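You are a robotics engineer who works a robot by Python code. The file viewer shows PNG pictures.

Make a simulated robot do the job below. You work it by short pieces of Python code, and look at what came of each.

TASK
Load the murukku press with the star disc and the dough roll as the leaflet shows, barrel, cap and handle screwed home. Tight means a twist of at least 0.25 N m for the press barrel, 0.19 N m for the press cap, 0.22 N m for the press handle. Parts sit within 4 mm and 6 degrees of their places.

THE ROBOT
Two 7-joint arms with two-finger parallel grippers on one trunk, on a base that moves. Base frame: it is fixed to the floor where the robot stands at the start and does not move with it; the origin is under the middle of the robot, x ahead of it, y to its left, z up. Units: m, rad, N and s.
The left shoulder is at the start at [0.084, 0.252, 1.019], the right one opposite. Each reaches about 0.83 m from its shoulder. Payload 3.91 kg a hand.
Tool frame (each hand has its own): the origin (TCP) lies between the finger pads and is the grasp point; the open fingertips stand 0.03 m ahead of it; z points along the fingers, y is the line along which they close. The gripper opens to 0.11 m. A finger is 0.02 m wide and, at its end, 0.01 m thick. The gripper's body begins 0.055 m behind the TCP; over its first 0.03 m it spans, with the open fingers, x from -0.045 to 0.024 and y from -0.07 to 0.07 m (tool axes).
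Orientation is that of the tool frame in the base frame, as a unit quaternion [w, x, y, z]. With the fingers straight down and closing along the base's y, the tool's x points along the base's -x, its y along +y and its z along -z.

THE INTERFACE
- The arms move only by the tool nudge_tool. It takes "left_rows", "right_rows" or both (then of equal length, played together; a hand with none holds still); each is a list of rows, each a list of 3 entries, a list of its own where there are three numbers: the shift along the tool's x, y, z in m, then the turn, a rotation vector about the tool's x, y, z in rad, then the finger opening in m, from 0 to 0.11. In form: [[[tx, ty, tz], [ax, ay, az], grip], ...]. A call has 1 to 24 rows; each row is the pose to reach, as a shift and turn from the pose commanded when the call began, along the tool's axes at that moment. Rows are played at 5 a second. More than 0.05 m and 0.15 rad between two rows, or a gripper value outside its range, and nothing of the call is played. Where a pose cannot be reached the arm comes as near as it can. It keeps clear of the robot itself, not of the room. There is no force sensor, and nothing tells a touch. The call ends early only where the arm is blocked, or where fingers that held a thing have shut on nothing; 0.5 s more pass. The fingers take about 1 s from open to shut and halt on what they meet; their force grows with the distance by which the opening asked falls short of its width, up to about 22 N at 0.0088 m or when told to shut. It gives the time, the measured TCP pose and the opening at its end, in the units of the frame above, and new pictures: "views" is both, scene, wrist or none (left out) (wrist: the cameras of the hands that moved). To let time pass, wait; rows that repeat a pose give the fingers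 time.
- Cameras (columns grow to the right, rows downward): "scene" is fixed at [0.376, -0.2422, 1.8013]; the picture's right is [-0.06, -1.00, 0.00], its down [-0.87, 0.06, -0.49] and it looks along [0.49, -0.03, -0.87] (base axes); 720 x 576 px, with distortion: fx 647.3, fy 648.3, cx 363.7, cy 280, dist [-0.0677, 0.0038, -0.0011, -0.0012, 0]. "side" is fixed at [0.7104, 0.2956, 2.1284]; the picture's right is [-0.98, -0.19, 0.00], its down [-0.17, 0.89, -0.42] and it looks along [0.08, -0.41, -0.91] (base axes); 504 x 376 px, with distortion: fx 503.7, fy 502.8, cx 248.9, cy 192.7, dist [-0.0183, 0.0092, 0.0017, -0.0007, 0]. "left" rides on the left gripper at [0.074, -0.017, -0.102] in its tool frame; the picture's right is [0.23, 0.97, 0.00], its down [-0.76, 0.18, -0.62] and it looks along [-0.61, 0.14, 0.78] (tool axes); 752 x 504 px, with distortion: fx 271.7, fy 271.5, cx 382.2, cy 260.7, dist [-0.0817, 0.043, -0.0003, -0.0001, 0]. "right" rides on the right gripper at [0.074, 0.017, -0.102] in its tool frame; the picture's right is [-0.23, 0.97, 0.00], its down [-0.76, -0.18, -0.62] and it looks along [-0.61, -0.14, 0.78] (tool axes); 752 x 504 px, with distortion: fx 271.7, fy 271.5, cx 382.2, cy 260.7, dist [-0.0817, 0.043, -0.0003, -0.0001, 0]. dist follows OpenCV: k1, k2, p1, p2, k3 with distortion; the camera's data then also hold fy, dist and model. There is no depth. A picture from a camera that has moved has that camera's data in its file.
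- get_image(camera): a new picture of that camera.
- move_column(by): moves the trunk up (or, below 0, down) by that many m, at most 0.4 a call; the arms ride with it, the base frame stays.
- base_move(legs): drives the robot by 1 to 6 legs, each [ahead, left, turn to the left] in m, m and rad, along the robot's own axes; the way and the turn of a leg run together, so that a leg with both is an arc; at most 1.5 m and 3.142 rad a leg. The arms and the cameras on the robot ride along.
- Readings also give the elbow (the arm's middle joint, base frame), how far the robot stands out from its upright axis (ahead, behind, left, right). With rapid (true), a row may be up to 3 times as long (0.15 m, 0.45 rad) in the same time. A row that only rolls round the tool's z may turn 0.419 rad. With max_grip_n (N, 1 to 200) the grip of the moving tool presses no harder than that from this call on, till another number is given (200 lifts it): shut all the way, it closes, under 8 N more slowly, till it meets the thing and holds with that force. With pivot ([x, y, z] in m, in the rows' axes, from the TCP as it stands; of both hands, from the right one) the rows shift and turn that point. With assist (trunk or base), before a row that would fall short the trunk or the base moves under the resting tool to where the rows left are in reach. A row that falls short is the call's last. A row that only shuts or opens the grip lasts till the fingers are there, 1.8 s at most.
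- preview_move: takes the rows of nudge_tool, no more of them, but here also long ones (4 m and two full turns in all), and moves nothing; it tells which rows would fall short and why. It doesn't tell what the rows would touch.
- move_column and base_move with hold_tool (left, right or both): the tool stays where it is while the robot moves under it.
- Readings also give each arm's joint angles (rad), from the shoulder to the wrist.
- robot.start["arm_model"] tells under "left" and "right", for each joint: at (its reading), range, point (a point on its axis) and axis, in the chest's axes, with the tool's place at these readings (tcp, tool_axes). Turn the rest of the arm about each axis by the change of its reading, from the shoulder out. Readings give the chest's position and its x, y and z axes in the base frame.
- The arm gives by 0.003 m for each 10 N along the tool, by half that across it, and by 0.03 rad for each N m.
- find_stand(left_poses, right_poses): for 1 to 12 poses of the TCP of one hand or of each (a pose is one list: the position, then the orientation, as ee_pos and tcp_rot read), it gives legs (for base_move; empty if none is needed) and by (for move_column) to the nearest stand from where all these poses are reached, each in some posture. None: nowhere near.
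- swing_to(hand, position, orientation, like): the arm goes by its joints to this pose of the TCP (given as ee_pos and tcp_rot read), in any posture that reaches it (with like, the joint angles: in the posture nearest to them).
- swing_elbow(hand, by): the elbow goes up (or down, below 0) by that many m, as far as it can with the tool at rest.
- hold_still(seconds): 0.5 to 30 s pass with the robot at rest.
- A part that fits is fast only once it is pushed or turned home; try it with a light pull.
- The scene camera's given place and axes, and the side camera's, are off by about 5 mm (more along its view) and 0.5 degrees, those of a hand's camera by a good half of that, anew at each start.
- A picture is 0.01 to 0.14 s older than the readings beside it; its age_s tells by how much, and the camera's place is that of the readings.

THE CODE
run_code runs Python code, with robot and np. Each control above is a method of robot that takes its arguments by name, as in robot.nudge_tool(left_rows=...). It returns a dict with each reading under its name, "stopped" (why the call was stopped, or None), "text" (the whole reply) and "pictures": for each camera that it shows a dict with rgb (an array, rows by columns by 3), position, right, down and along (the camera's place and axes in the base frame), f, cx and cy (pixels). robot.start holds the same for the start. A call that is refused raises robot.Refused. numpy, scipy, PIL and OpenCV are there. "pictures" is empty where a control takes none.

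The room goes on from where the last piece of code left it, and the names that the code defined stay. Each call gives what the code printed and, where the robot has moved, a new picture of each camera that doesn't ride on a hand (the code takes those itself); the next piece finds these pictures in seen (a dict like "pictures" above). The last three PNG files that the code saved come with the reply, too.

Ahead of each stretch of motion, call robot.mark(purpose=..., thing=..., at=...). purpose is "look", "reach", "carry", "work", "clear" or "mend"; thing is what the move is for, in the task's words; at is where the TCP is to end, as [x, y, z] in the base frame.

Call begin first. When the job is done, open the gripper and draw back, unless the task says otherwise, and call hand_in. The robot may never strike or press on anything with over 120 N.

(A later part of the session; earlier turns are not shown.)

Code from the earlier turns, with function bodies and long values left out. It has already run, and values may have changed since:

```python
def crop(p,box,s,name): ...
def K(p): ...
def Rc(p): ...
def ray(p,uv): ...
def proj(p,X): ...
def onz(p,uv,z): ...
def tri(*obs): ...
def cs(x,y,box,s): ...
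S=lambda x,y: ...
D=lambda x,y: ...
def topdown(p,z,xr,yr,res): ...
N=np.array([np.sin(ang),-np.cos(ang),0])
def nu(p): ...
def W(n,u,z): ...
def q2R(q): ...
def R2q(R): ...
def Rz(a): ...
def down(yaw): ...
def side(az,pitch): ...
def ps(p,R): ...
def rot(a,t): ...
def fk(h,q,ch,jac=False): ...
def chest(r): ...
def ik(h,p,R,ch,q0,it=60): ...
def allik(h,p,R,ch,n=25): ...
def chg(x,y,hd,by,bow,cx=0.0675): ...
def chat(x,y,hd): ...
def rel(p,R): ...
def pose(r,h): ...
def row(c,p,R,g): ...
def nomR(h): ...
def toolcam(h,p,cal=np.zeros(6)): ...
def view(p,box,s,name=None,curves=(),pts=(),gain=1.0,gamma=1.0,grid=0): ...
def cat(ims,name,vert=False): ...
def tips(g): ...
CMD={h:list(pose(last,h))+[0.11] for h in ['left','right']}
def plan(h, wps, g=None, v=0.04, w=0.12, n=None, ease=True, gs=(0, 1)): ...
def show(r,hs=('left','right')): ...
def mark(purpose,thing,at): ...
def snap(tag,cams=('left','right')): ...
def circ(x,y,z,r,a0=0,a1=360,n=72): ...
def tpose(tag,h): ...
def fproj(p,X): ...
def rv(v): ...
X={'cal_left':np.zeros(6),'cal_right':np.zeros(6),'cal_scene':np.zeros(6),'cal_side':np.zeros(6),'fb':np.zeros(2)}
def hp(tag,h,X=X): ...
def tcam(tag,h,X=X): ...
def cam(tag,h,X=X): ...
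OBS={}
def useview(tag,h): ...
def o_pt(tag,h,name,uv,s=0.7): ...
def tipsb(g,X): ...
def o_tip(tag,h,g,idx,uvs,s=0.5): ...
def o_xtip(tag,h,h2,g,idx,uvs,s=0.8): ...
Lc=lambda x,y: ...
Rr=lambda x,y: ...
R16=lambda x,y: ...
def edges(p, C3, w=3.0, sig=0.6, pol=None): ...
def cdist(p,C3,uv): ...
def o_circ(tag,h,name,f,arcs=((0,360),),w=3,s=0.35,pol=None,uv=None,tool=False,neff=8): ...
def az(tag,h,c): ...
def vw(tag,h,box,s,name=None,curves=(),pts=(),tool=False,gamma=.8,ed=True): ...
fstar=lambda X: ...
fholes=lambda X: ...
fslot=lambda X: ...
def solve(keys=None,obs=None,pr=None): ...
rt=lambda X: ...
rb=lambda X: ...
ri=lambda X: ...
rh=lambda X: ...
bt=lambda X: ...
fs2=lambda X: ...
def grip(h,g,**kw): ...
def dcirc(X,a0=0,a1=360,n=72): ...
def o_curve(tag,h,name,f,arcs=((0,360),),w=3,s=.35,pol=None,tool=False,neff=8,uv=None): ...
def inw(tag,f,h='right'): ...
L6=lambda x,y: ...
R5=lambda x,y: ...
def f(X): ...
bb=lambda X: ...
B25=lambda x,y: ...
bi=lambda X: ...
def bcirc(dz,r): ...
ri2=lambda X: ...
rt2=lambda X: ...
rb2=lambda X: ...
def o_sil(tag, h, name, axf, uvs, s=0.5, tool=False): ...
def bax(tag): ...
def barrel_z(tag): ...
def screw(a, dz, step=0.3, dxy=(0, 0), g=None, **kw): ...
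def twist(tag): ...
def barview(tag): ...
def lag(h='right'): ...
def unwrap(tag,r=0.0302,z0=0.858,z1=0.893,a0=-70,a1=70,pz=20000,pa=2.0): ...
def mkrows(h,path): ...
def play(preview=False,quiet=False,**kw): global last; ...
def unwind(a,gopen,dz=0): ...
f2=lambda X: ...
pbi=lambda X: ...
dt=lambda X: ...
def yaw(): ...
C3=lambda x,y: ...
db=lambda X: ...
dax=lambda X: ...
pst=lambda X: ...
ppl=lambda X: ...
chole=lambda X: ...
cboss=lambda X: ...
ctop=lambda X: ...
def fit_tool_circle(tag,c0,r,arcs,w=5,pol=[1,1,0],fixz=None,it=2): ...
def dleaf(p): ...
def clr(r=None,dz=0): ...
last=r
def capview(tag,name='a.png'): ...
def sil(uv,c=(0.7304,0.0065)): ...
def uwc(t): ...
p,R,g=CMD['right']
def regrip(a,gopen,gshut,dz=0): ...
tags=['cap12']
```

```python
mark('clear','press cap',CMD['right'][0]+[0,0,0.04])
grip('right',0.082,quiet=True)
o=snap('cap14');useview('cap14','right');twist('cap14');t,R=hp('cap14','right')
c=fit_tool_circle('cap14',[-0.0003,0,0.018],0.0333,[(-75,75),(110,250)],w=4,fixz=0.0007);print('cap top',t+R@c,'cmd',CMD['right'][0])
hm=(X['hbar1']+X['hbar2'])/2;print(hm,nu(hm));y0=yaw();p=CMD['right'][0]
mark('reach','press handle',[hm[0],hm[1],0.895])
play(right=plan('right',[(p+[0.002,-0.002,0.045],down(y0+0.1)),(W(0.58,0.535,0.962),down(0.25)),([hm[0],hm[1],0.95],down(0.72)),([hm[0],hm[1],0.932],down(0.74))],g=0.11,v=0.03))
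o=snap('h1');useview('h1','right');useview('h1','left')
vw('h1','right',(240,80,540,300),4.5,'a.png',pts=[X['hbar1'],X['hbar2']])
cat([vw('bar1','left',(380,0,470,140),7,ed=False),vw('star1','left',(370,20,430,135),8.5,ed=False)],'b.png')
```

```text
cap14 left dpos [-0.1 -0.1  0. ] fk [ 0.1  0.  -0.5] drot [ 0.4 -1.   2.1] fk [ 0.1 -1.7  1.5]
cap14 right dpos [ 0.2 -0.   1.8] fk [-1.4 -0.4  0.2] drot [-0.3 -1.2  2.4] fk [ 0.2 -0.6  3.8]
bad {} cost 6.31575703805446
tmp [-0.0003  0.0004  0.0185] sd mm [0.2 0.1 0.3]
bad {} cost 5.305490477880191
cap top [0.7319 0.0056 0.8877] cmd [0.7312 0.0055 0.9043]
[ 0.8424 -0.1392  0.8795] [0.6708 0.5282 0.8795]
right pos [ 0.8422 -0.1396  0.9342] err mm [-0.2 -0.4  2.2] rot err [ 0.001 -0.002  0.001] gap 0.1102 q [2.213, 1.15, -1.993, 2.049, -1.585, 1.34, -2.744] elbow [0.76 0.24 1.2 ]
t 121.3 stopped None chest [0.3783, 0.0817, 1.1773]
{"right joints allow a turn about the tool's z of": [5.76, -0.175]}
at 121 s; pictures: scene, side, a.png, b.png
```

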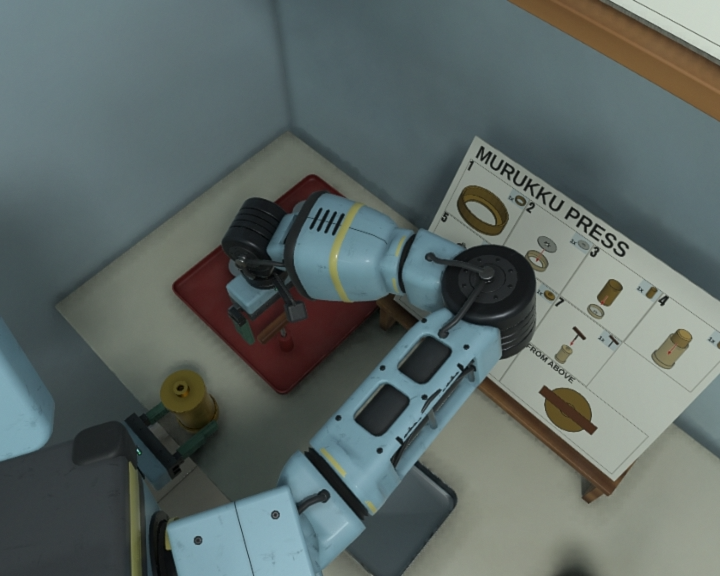

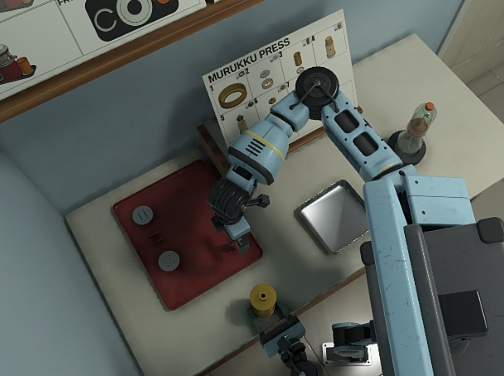

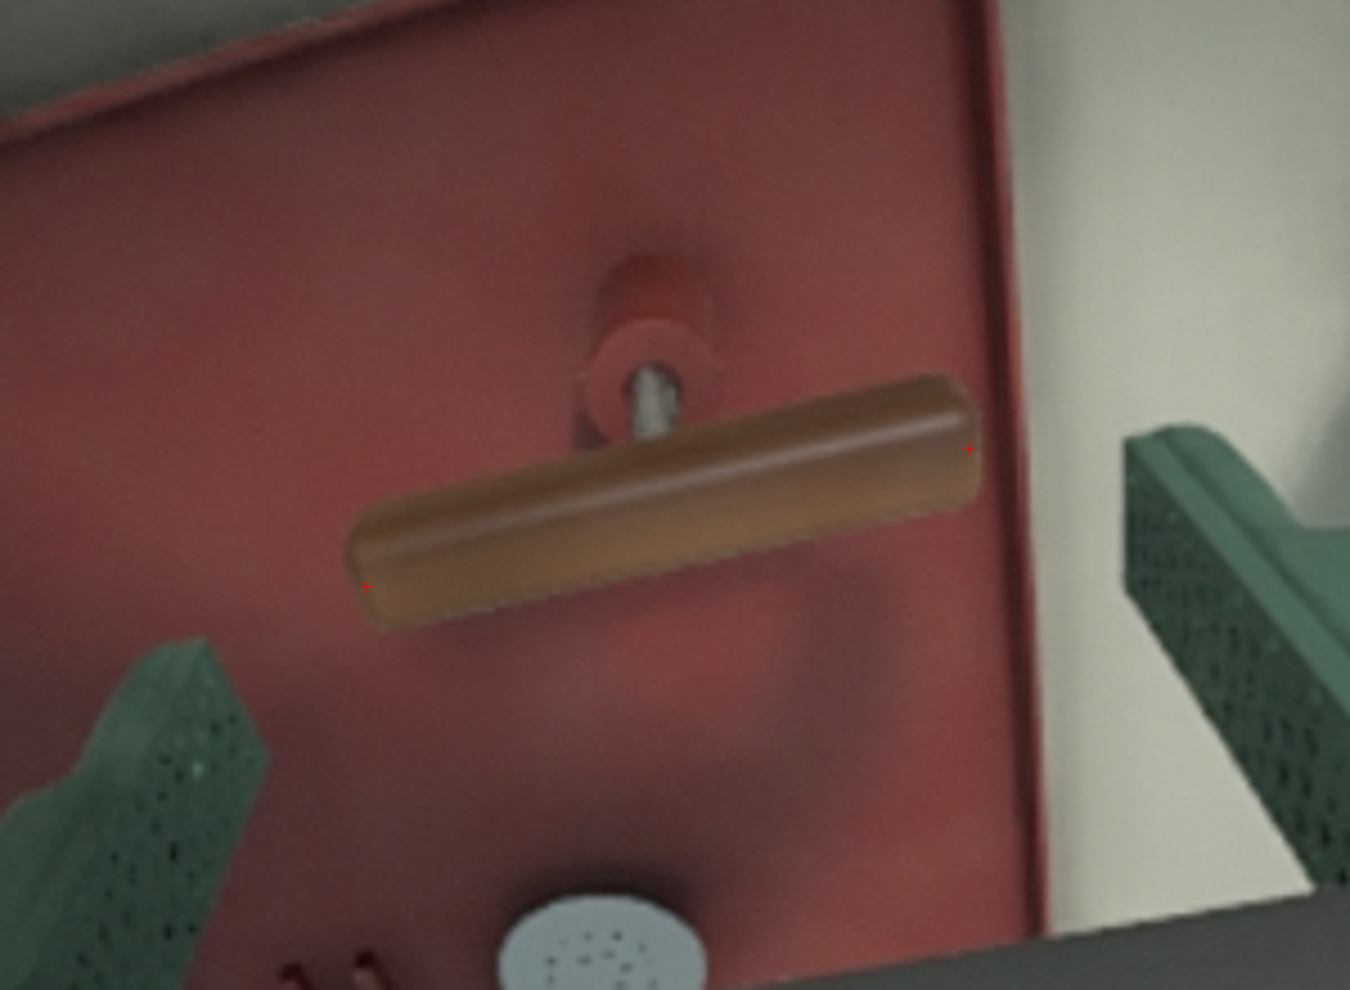

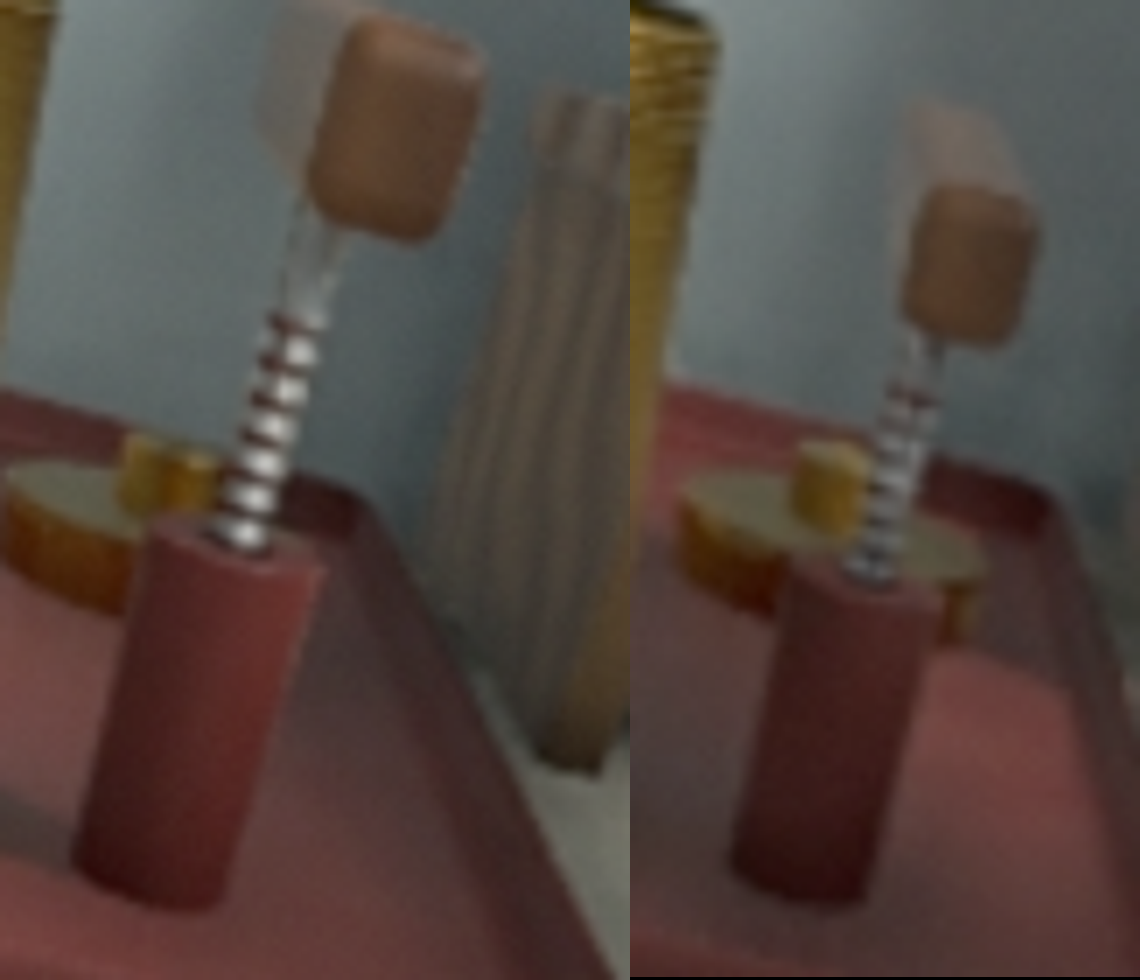

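```python
H1=lambda x,y:cs(x,y,(240,80),4.5);BL=lambda x,y:cs(x,y,(380,0),7);SL=lambda x,y:cs(x-630,y,(370,20),8.5)
ht=tri((cam('h1','right'),H1(652,388)),(cam('bar1','left'),BL(238,540)),(cam('star1','left'),SL(868,575)));print('holder top',ht,nu(ht[0]))
X['hb']=np.array([hm[0],hm[1],0.872,0.74,0.045,0.008,0.010]);RND=0.003
def boxres(o,d,c,Rb,hs):
    s=(c-o)@d+np.linspace(-0.06,0.06,601);q=(o+s[:,None]*d-c)@Rb;e=abs(q)-(hs-RND)
    return (np.linalg.norm(np.maximum(e,0),axis=1)+np.minimum(e.max(1),0)-RND).min()
def o_box(tag,h,uvs,s=0.0005):
    def g(X):
        p=cam(tag,h,X);b=X['hb'];return np.array([boxres(*ray(p,uv),b[:3],Rz(b[3]),b[[5,4,6]]) for uv in uvs])/s
    OBS[tag,h,'hb']=g;return (tag,h,'hb')
ob=[o_box('h1','right',[H1(*a) for a in [(420,492),(600,447),(780,405),(900,377),(978,420),(980,475),(930,511),(700,563),(430,623),(360,595),(346,560)]]),
o_box('bar1','left',[BL(*a) for a in [(420,28),(481,100),(460,185),(380,238),(262,80),(275,20),(285,170)]]),
o_box('star1','left',[SL(*a) for a in [(1035,250),(1022,310),(965,345),(940,104),(1010,160)]],.0008),
o_box('bar1','right',[B25(*a) for a in [(460,251),(560,135),(660,22),(780,65),(680,163),(520,320),(440,347)]])]
solve(['hb'],ob);print(nu(X['hb'][:3]))
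p=cam('bar1','left')
for uv in [(318,240),(298,325),(245,535)]:
    o,d=ray(p,BL(*uv));print(nu(o+d*((ht[0]-o)@N)/(d@N)))
t,R=hp('h1','right');print(R.T@(X['hb'][:3]-t))
```

```text
holder top (array([ 0.8426, -0.1397,  0.8287]), [0.00040948643809118077, 5.081533041490939e-05, 0.0003592564110062792]) [0.6713 0.528  0.8287]
hb [ 0.8427 -0.1395  0.8737  0.7432  0.0448  0.008   0.0075] sd mm [0.2 0.2 0.2 4.5 0.3 0.2 0.3]
bad {} cost 5.040172559221885
[0.6712 0.5282 0.8737]
[0.6713 0.528  0.861 ]
[0.6713 0.5277 0.8526]
[0.6713 0.5273 0.8295]
[0.0007 0.     0.0607]
at 121 s; pictures: none, as the robot has not moved
```

```python
tg=CMD['right'][0]+R@(R.T@(X['hb'][:3]-t)-[0,0,0.018])+[0,0,0.0007]
play(right=plan('right',[(tg,down(0.743))],n=4,g=0.102))
o=snap('h2');useview('h2','right');t,R=hp('h2','right');print(R.T@(X['hb'][:3]-t))
def barpts(c,Rb,hs=np.array([0.008,0.0448,0.0078])):
    a=np.linspace(-1,1,15)[:,None];out=[]
    for sx in(-1,1):
        for sz in(-1,1): out.append(np.array([sx*(hs[0]-.0009),0,sz*(hs[2]-.0009)])+a*[0,hs[1]-.0009,0])
    return np.vstack(out)@Rb.T+c
vw('h2','right',(240,100,540,300),4.5,'a.png',[barpts(X['hb'][:3],Rz(X['hb'][3])),circ(*ht[0],0.011),circ(*ht[0],0.0047,n=20)],pts=[t+R@[0,0,0.063]])
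```

```text
right pos [ 0.8433 -0.1412  0.8922] err mm [ 1.3 -1.6  2.2] rot err [ 0.002  0.001 -0.002] gap 0.102 q [2.119, 1.131, -2.018, 2.019, -1.662, 1.255, -2.733] elbow [0.76 0.25 1.18]
t 122.7 stopped None chest [0.3784, 0.0816, 1.1773]
{"right joints allow a turn about the tool's z of": [5.76, -0.175]}
[-0.0004  0.0018  0.0186]
at 123 s; pictures: scene, side, a.png
```

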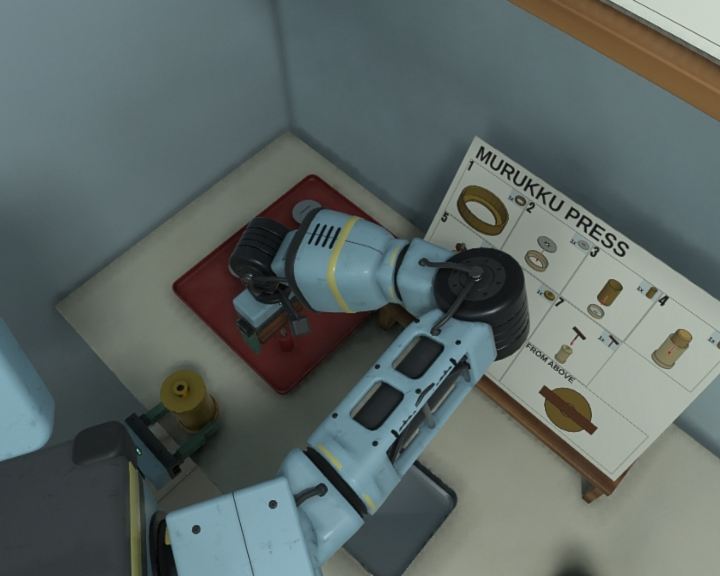

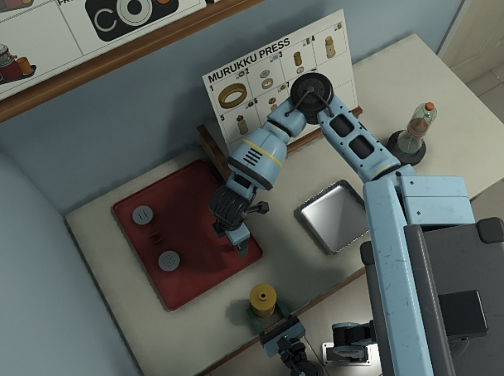

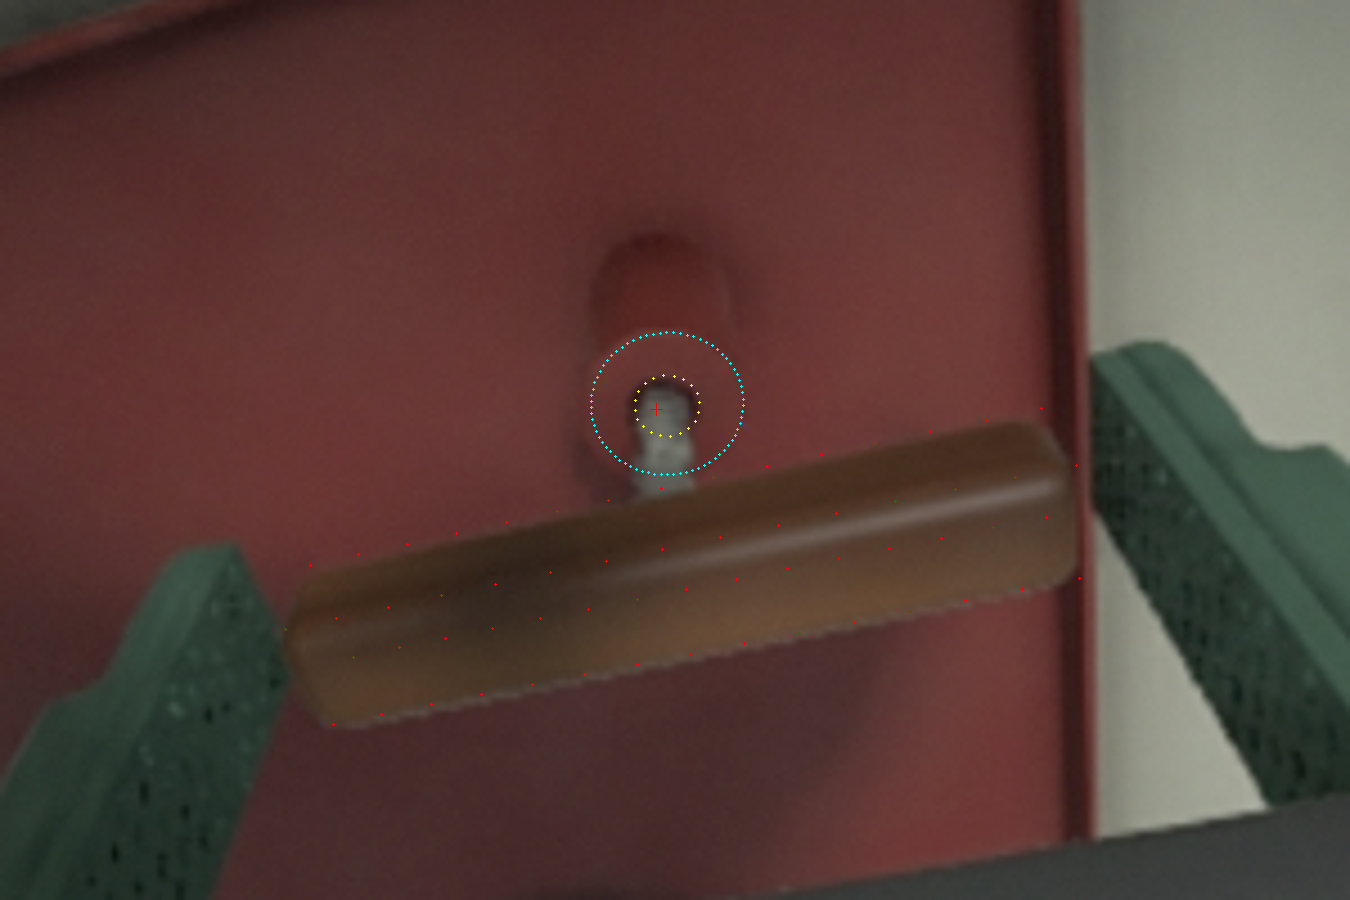

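```python
tg=CMD['right'][0]+R@[-0.0005,0.001,0]
play(right=[(tg,down(0.743),0.102),(tg,down(0.743),0.075)],max_grip_n=20)
o=snap('h3');useview('h3','right')
assert 0.085<last['right_finger_gap']<0.092
mark('carry','press handle',[0.732,0.0055,0.995])
play(right=plan('right',[(tg+[0,0,0.062],down(0.743))],n=6))
o=snap('h4');useview('h4','right')
ax=[[0,0,z] for z in (0.063,0.108)]
cat([vw(t_,'right',(340,130,440,260),7,None,[circ(0,0,0.108,0.004,n=16),circ(0,0,0.063,0.011,n=36),circ(0,0,0.108,0.011,n=36)],pts=ax,tool=True) for t_ in ('h3','h4')],'a.png')
vw('h4','right',(240,100,540,300),4,'b.png',[barpts(np.array([0,0,0.0186]),np.eye(3))],tool=True)
```

```text
right pos [ 0.8411 -0.1394  0.8912] err mm [-0.6 -0.9  1.2] rot err [ 0.001 -0.002 -0.005] gap 0.0892 q [2.119, 1.131, -2.018, 2.023, -1.662, 1.255, -2.728] elbow [0.76 0.25 1.18]
t 123.4 stopped None chest [0.3784, 0.0816, 1.1773]
{"right joints allow a turn about the tool's z of": [5.76, -0.175]}
right pos [ 0.8423 -0.1413  0.9528] err mm [ 0.6 -2.8  0.8] rot err [ 0.001 -0.002 -0.002] gap 0.0891 q [2.244, 1.161, -1.97, 2.054, -1.55, 1.384, -2.751] elbow [0.76 0.24 1.2 ]
t 125.0 stopped None chest [0.3783, 0.0816, 1.1776]
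{"right joints allow a turn about the tool's z of": [5.76, -0.175]}
at 125 s; pictures: scene, side, a.png, b.png
```

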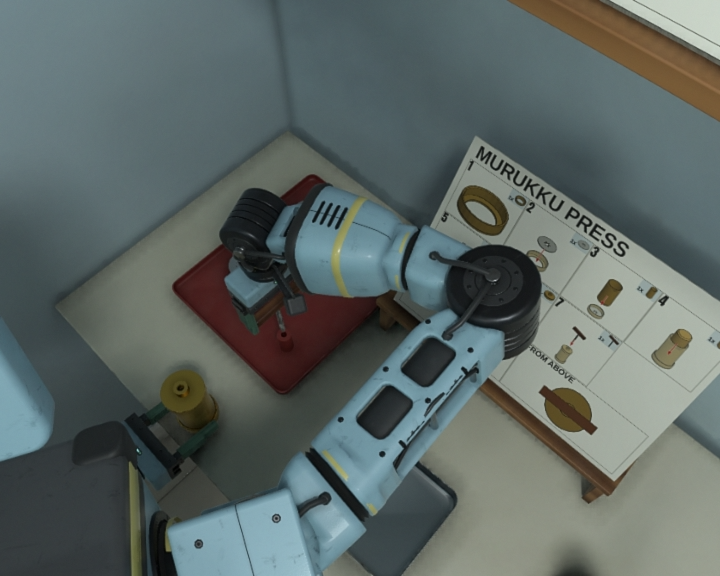

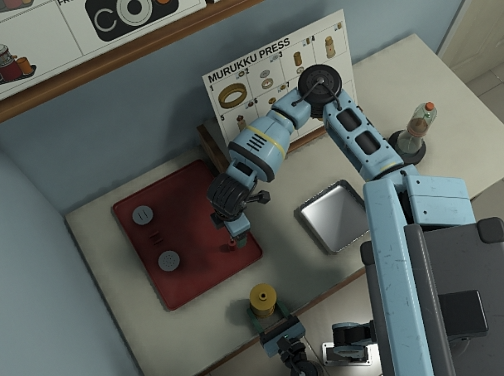

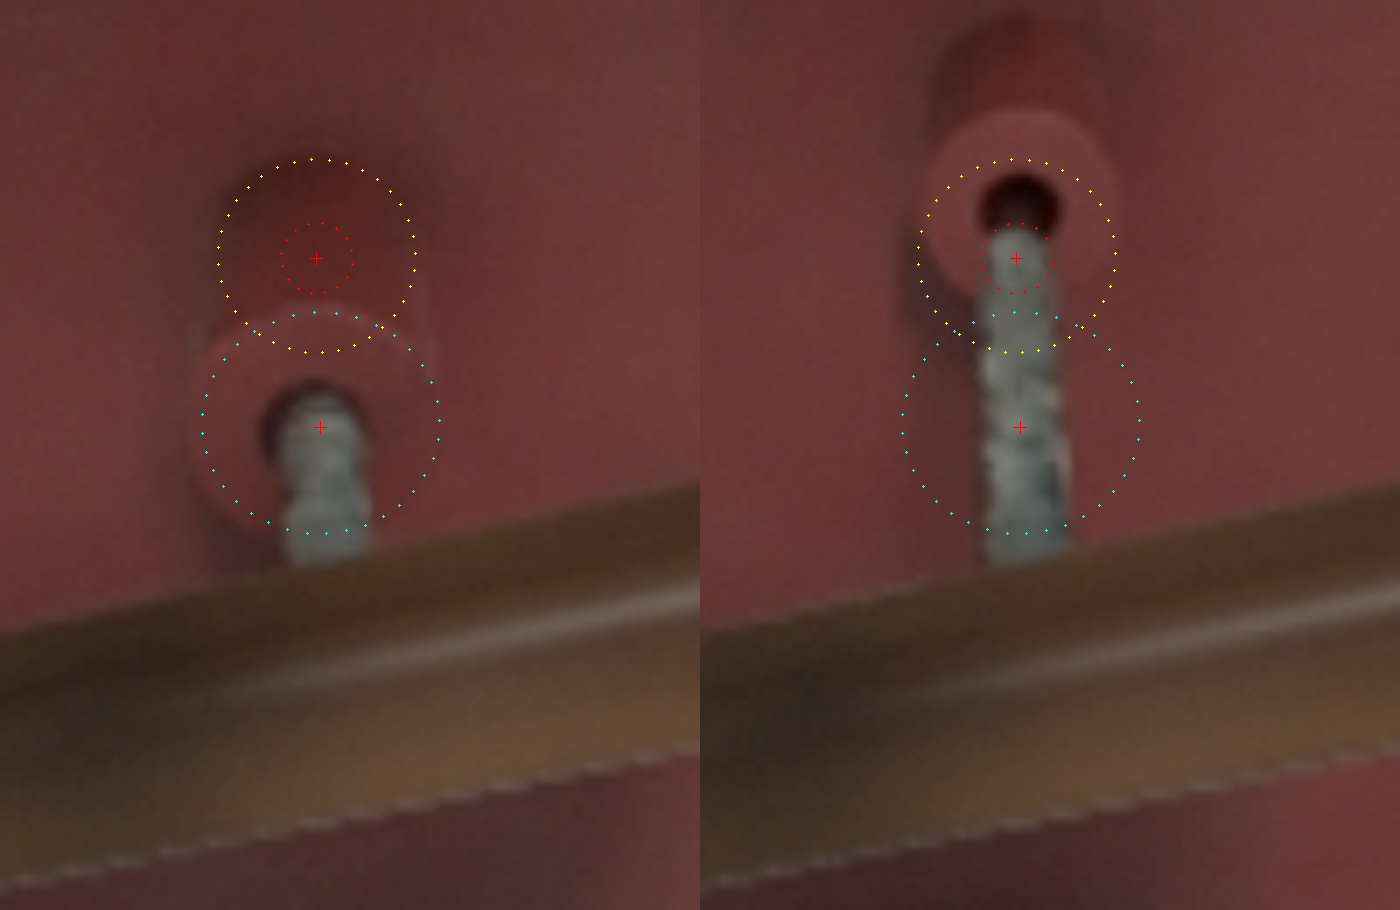

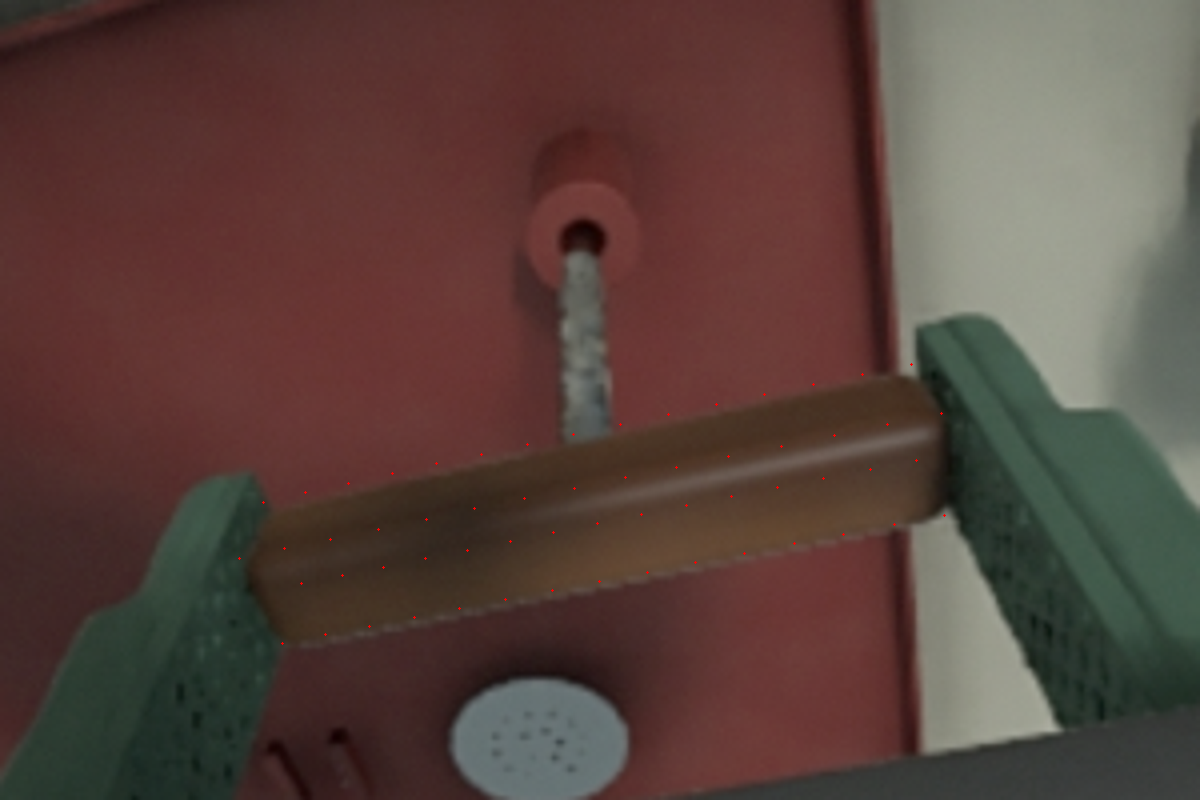

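```python
p=CMD['right'][0];BC=np.array([0.7312,0.0057,0])
play(right=plan('right',[(W(0.655,0.529,0.99),down(0.8)),(W(0.57,0.536,1.03),down(1.1)),([BC[0],BC[1],1.028],down(1.4)),([BC[0],BC[1],1.012],down(1.4))],v=0.028))
def hview(tag,name='a.png'):
    o=snap(tag);useview(tag,'right');twist(tag);t,R=hp(tag,'right');print('tcp',t)
    c=fit_tool_circle(tag,R.T@(np.array([0.7318,0.0055,0.8879])-t),0.0335,[(-150,150)],w=3.5,fixz=0.0005)
    cv=[circ(*c,0.0335),circ(*(c-[0,0,0.012]),0.011,n=30),circ(*(c-[0,0,0.012]),0.0055,n=20),circ(0,0,0.108,0.004,n=16)]
    cat([vw(tag,'right',(330,105,440,225),7,None,cv,tool=True),vw(tag,'right',(330,105,440,225),7,ed=False)],name);return c,t,R
c,t,R=hview('h5')
```

```text
right pos [0.7313 0.0056 1.0125] err mm [ 0.1 -0.1  0.5] rot err [ 0.002  0.001 -0.002] gap 0.0891 q [2.325, 0.777, -1.833, 2.3, -1.396, 1.398, -2.803] elbow [0.73 0.35 1.25]
t 127.5 stopped None chest [0.3783, 0.0811, 1.1784]
{"right joints allow a turn about the tool's z of": [6.109, -0.175]}
h5 left dpos [ 0.3 -0.3 -0.1] fk [ 1.3 -0.6  0. ] drot [-0.6 -2.6  0.5] fk [-0.3 -1.2  0.7]
h5 right dpos [ 0.7 -0.7  1.2] fk [ 0.3 -1.6  0.9] drot [ 1.4  1.5 -2.3] fk [ 0.3  0.4 -2.5]
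tcp [0.7319 0.005  1.0132]
bad {} cost 7.928462186843911
tmp [ 0.0004 -0.001   0.1254] sd mm [0.2 0.2 0.4]
bad {} cost 6.352969987373784
at 127 s; pictures: scene, side, a.png
```

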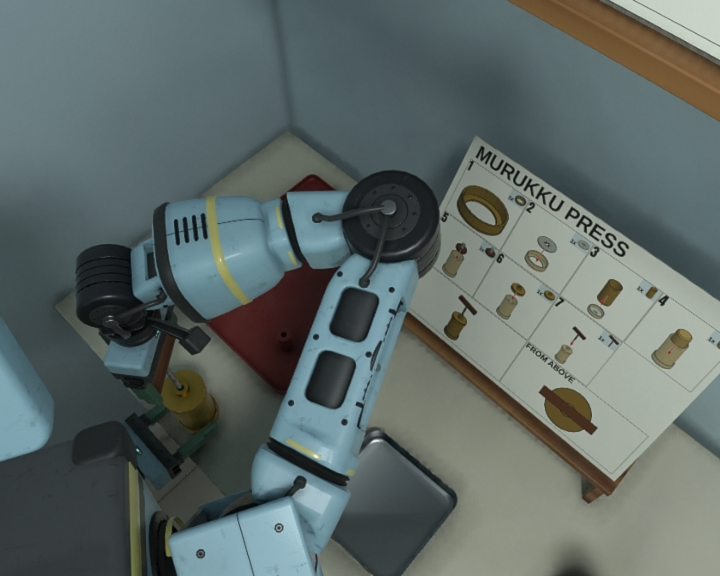

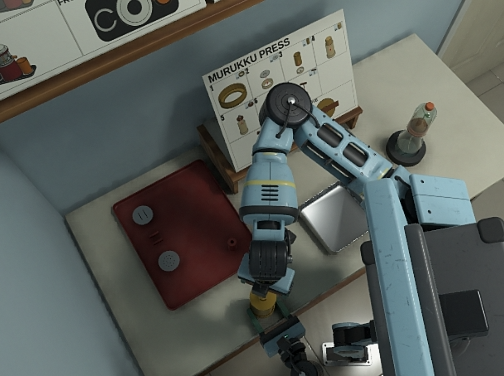

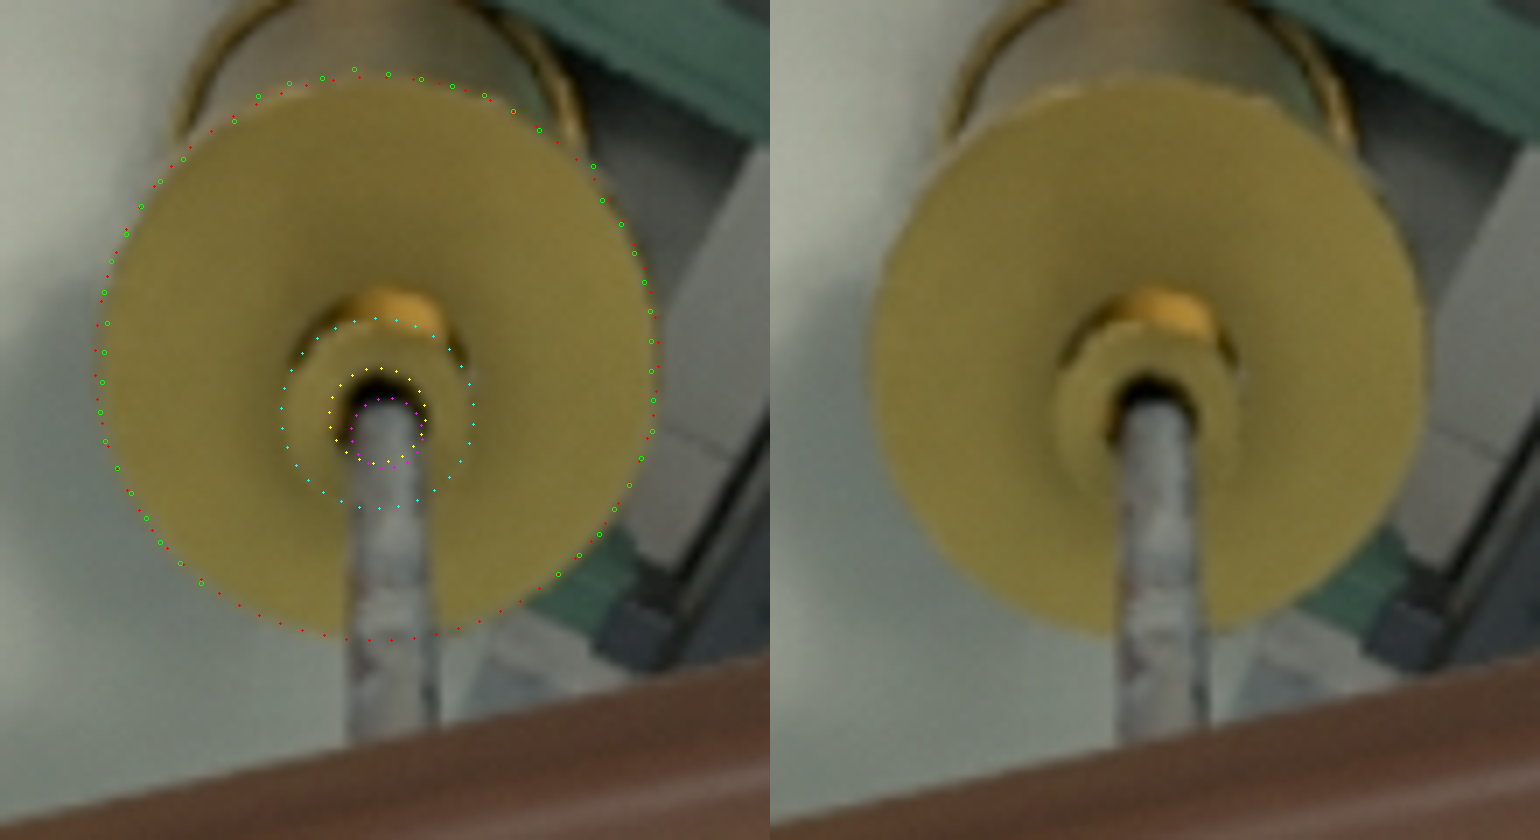

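```python
tg=CMD['right'][0]+R@[0.0002,-0.0007,0]
play(right=plan('right',[(tg-[0,0,0.003],down(1.4)),(tg-[0,0,0.009],down(1.4))],n=3))
c,t,R=hview('h6')
```

```text
right pos [0.7317 0.0051 1.0053] err mm [-0.2 -0.3  2.3] rot err [ 0.     0.    -0.003] gap 0.0891 q [2.309, 0.775, -1.843, 2.302, -1.419, 1.389, -2.798] elbow [0.73 0.35 1.25]
t 128.4 stopped None chest [0.3783, 0.0811, 1.1784]
{"right joints allow a turn about the tool's z of": [5.934, -0.175]}
h6 left dpos [ 0.2 -0.3 -0.1] fk [ 1.6 -0.3 -0.2] drot [-1.1 -2.1  1.4] fk [ 0.4 -0.9  2.5]
h6 right dpos [ 0.6 -0.3  2.5] fk [-0.2 -1.2  2.1] drot [ 1.3 -0.3 -2.9] fk [-0.5  0.3 -2. ]
tcp [0.7324 0.0051 1.0055]
bad {} cost 7.574043704001962
tmp [ 0.0002 -0.0006  0.1178] sd mm [0.2 0.2 0.5]
bad {} cost 7.791410991797137
at 128 s; pictures: scene, side, a.png
```

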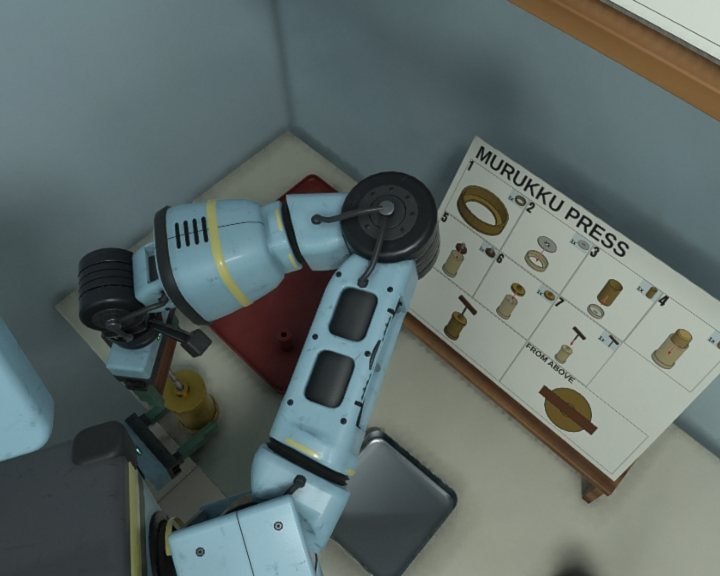

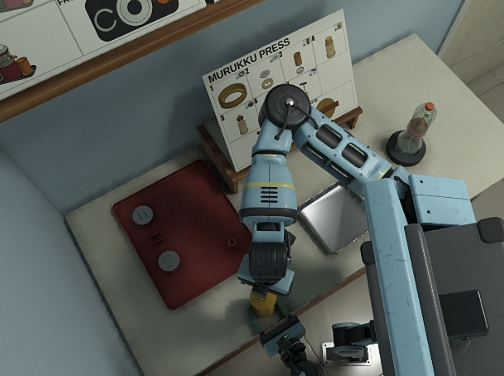

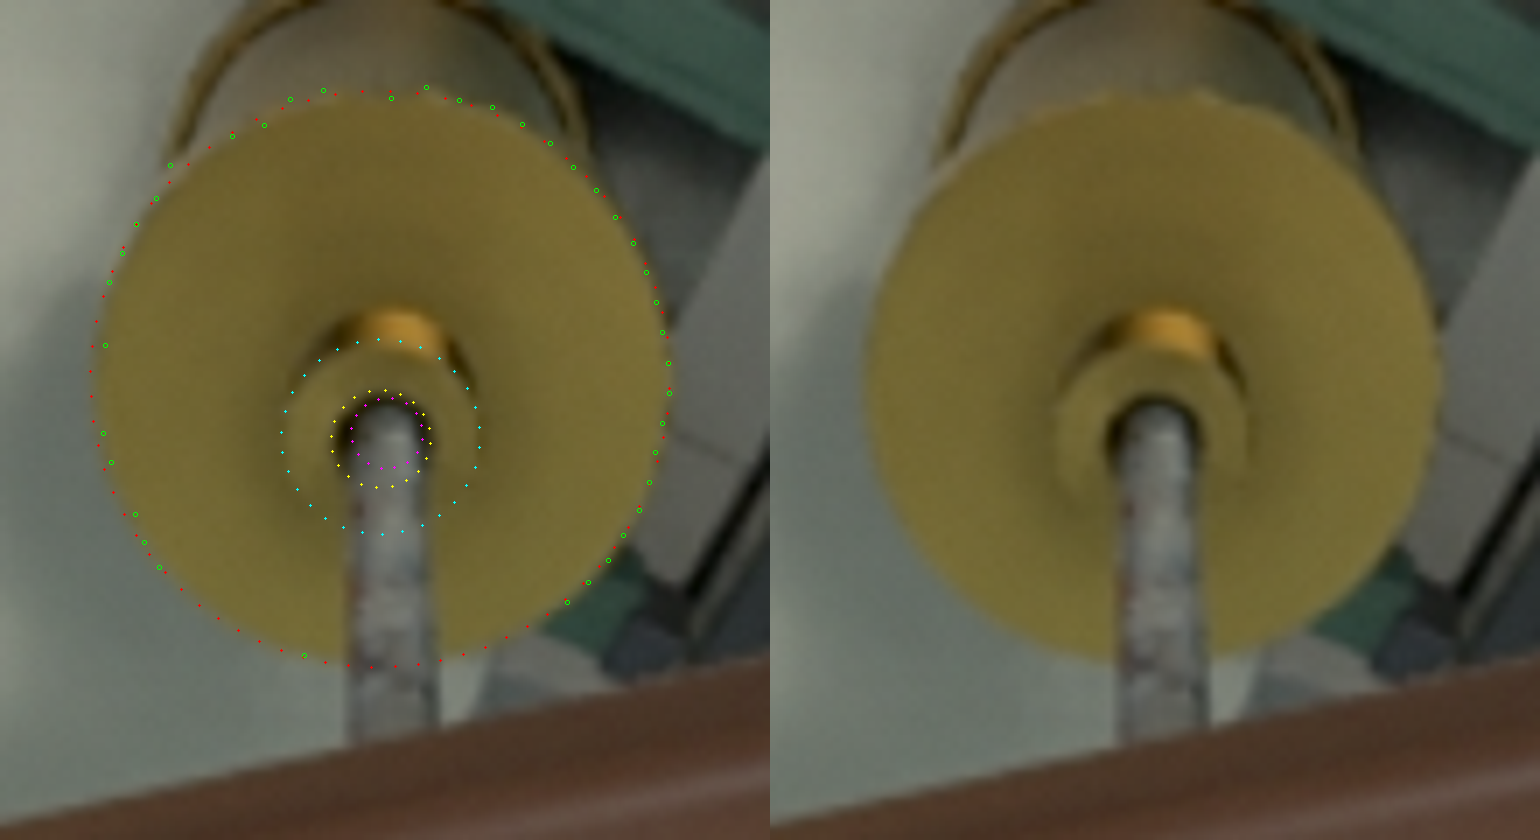

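```python
tg=CMD['right'][0]+R@[0.0,-0.0003,0]-[0,0,0.004]
play(right=plan('right',[(tg,down(1.4))],n=2))
c,t,R=hview('h7')
```

```text
right pos [0.7314 0.004  1.003 ] err mm [-0.8 -1.3  4. ] rot err [ 0.003  0.003 -0.003] gap 0.0891 q [2.306, 0.778, -1.843, 2.3, -1.422, 1.388, -2.801] elbow [0.73 0.35 1.24]
t 128.9 stopped None chest [0.377, 0.0813, 1.1786]
{"right joints allow a turn about the tool's z of": [5.934, -0.175]}
h7 left dpos [ 0.  -0.3 -0. ] fk [ 0.6 -0.2  0.2] drot [ 0.6 -0.7  0.5] fk [0.2 0.8 2.7]
h7 right dpos [-0.5 -1.1  4.8] fk [-0.6 -1.3  5.9] drot [ 3.6  1.4 -3.4] fk [ 1.5 -0.5 -3.3]
tcp [0.7317 0.0042 1.0038]
bad {} cost 9.564438309630674
tmp [ 0.0005 -0.0004  0.1162] sd mm [0.2 0.2 0.5]
bad {} cost 7.990665330054125
at 129 s; pictures: scene, side, a.png
```

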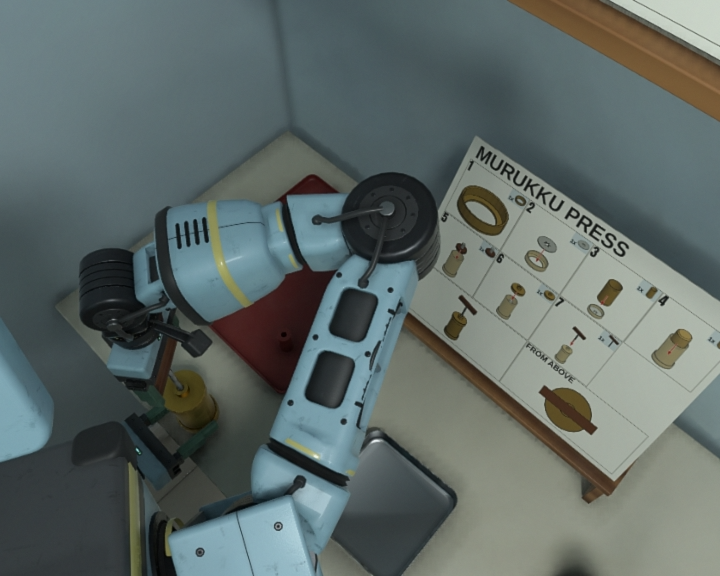

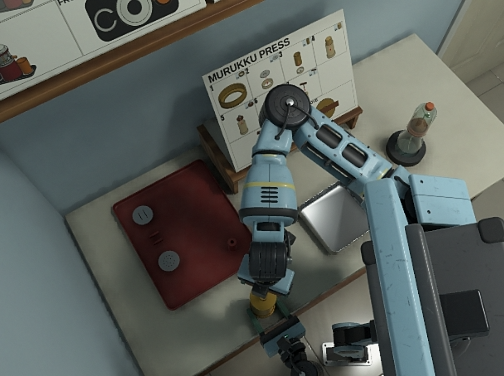

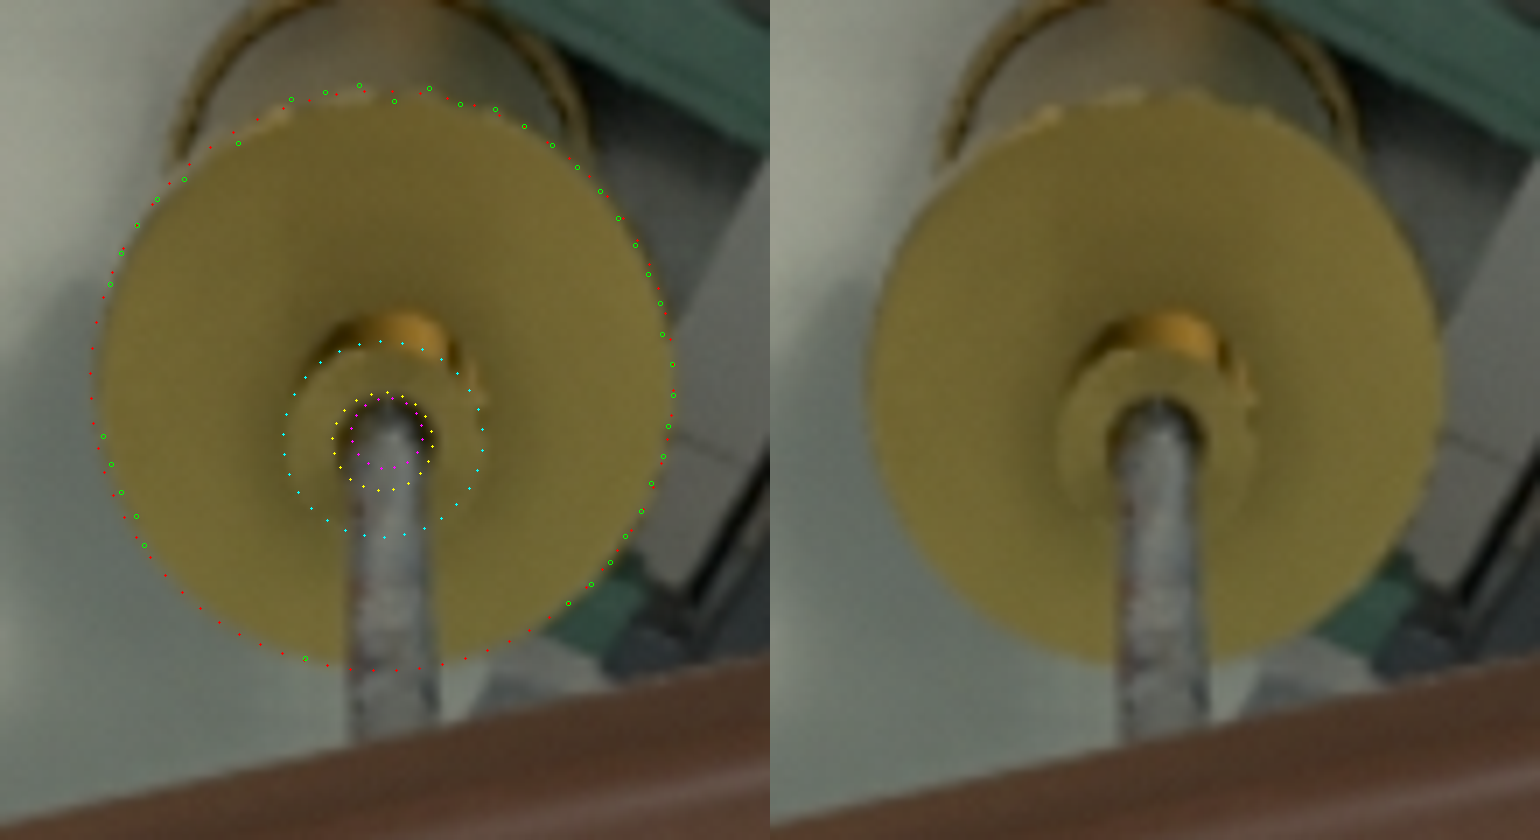

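```python
mark('work','press handle',CMD['right'][0]-[0,0,0.008])
screw(2.8,0.0008,step=0.32)
c,t,R=hview('h8')
```

```text
right pos [0.7306 0.0043 1.0007] err mm [-1.6 -1.   2.5] rot err [ 0.003 -0.003 -0.002] gap 0.0891 q [2.414, 0.75, -1.965, 2.302, -1.391, 1.295, -0.016] elbow [0.72 0.35 1.27]
t 131.2 stopped None chest [0.3762, 0.0812, 1.1771]
{"right joints allow a turn about the tool's z of": [3.142, -2.967]}
h8 left dpos [ 0.1 -0.3  0.1] fk [-0.1 -1.   0.1] drot [ 3.4 -1.2  1.8] fk [ 3.4 -3.5  1.2]
h8 right dpos [-0.4 -0.8  3.5] fk [-1.9 -0.7  3.8] drot [ 3.2 -1.9 -2. ] fk [ 4.7 -0.4 -0. ]
tcp [0.7318 0.0046 1.0017]
bad {} cost 8.235891833290815
tmp [0.0005 0.0002 0.1142] sd mm [0.2 0.2 0.5]
bad {} cost 7.713996990368412
at 131 s; pictures: scene, side, a.png
```

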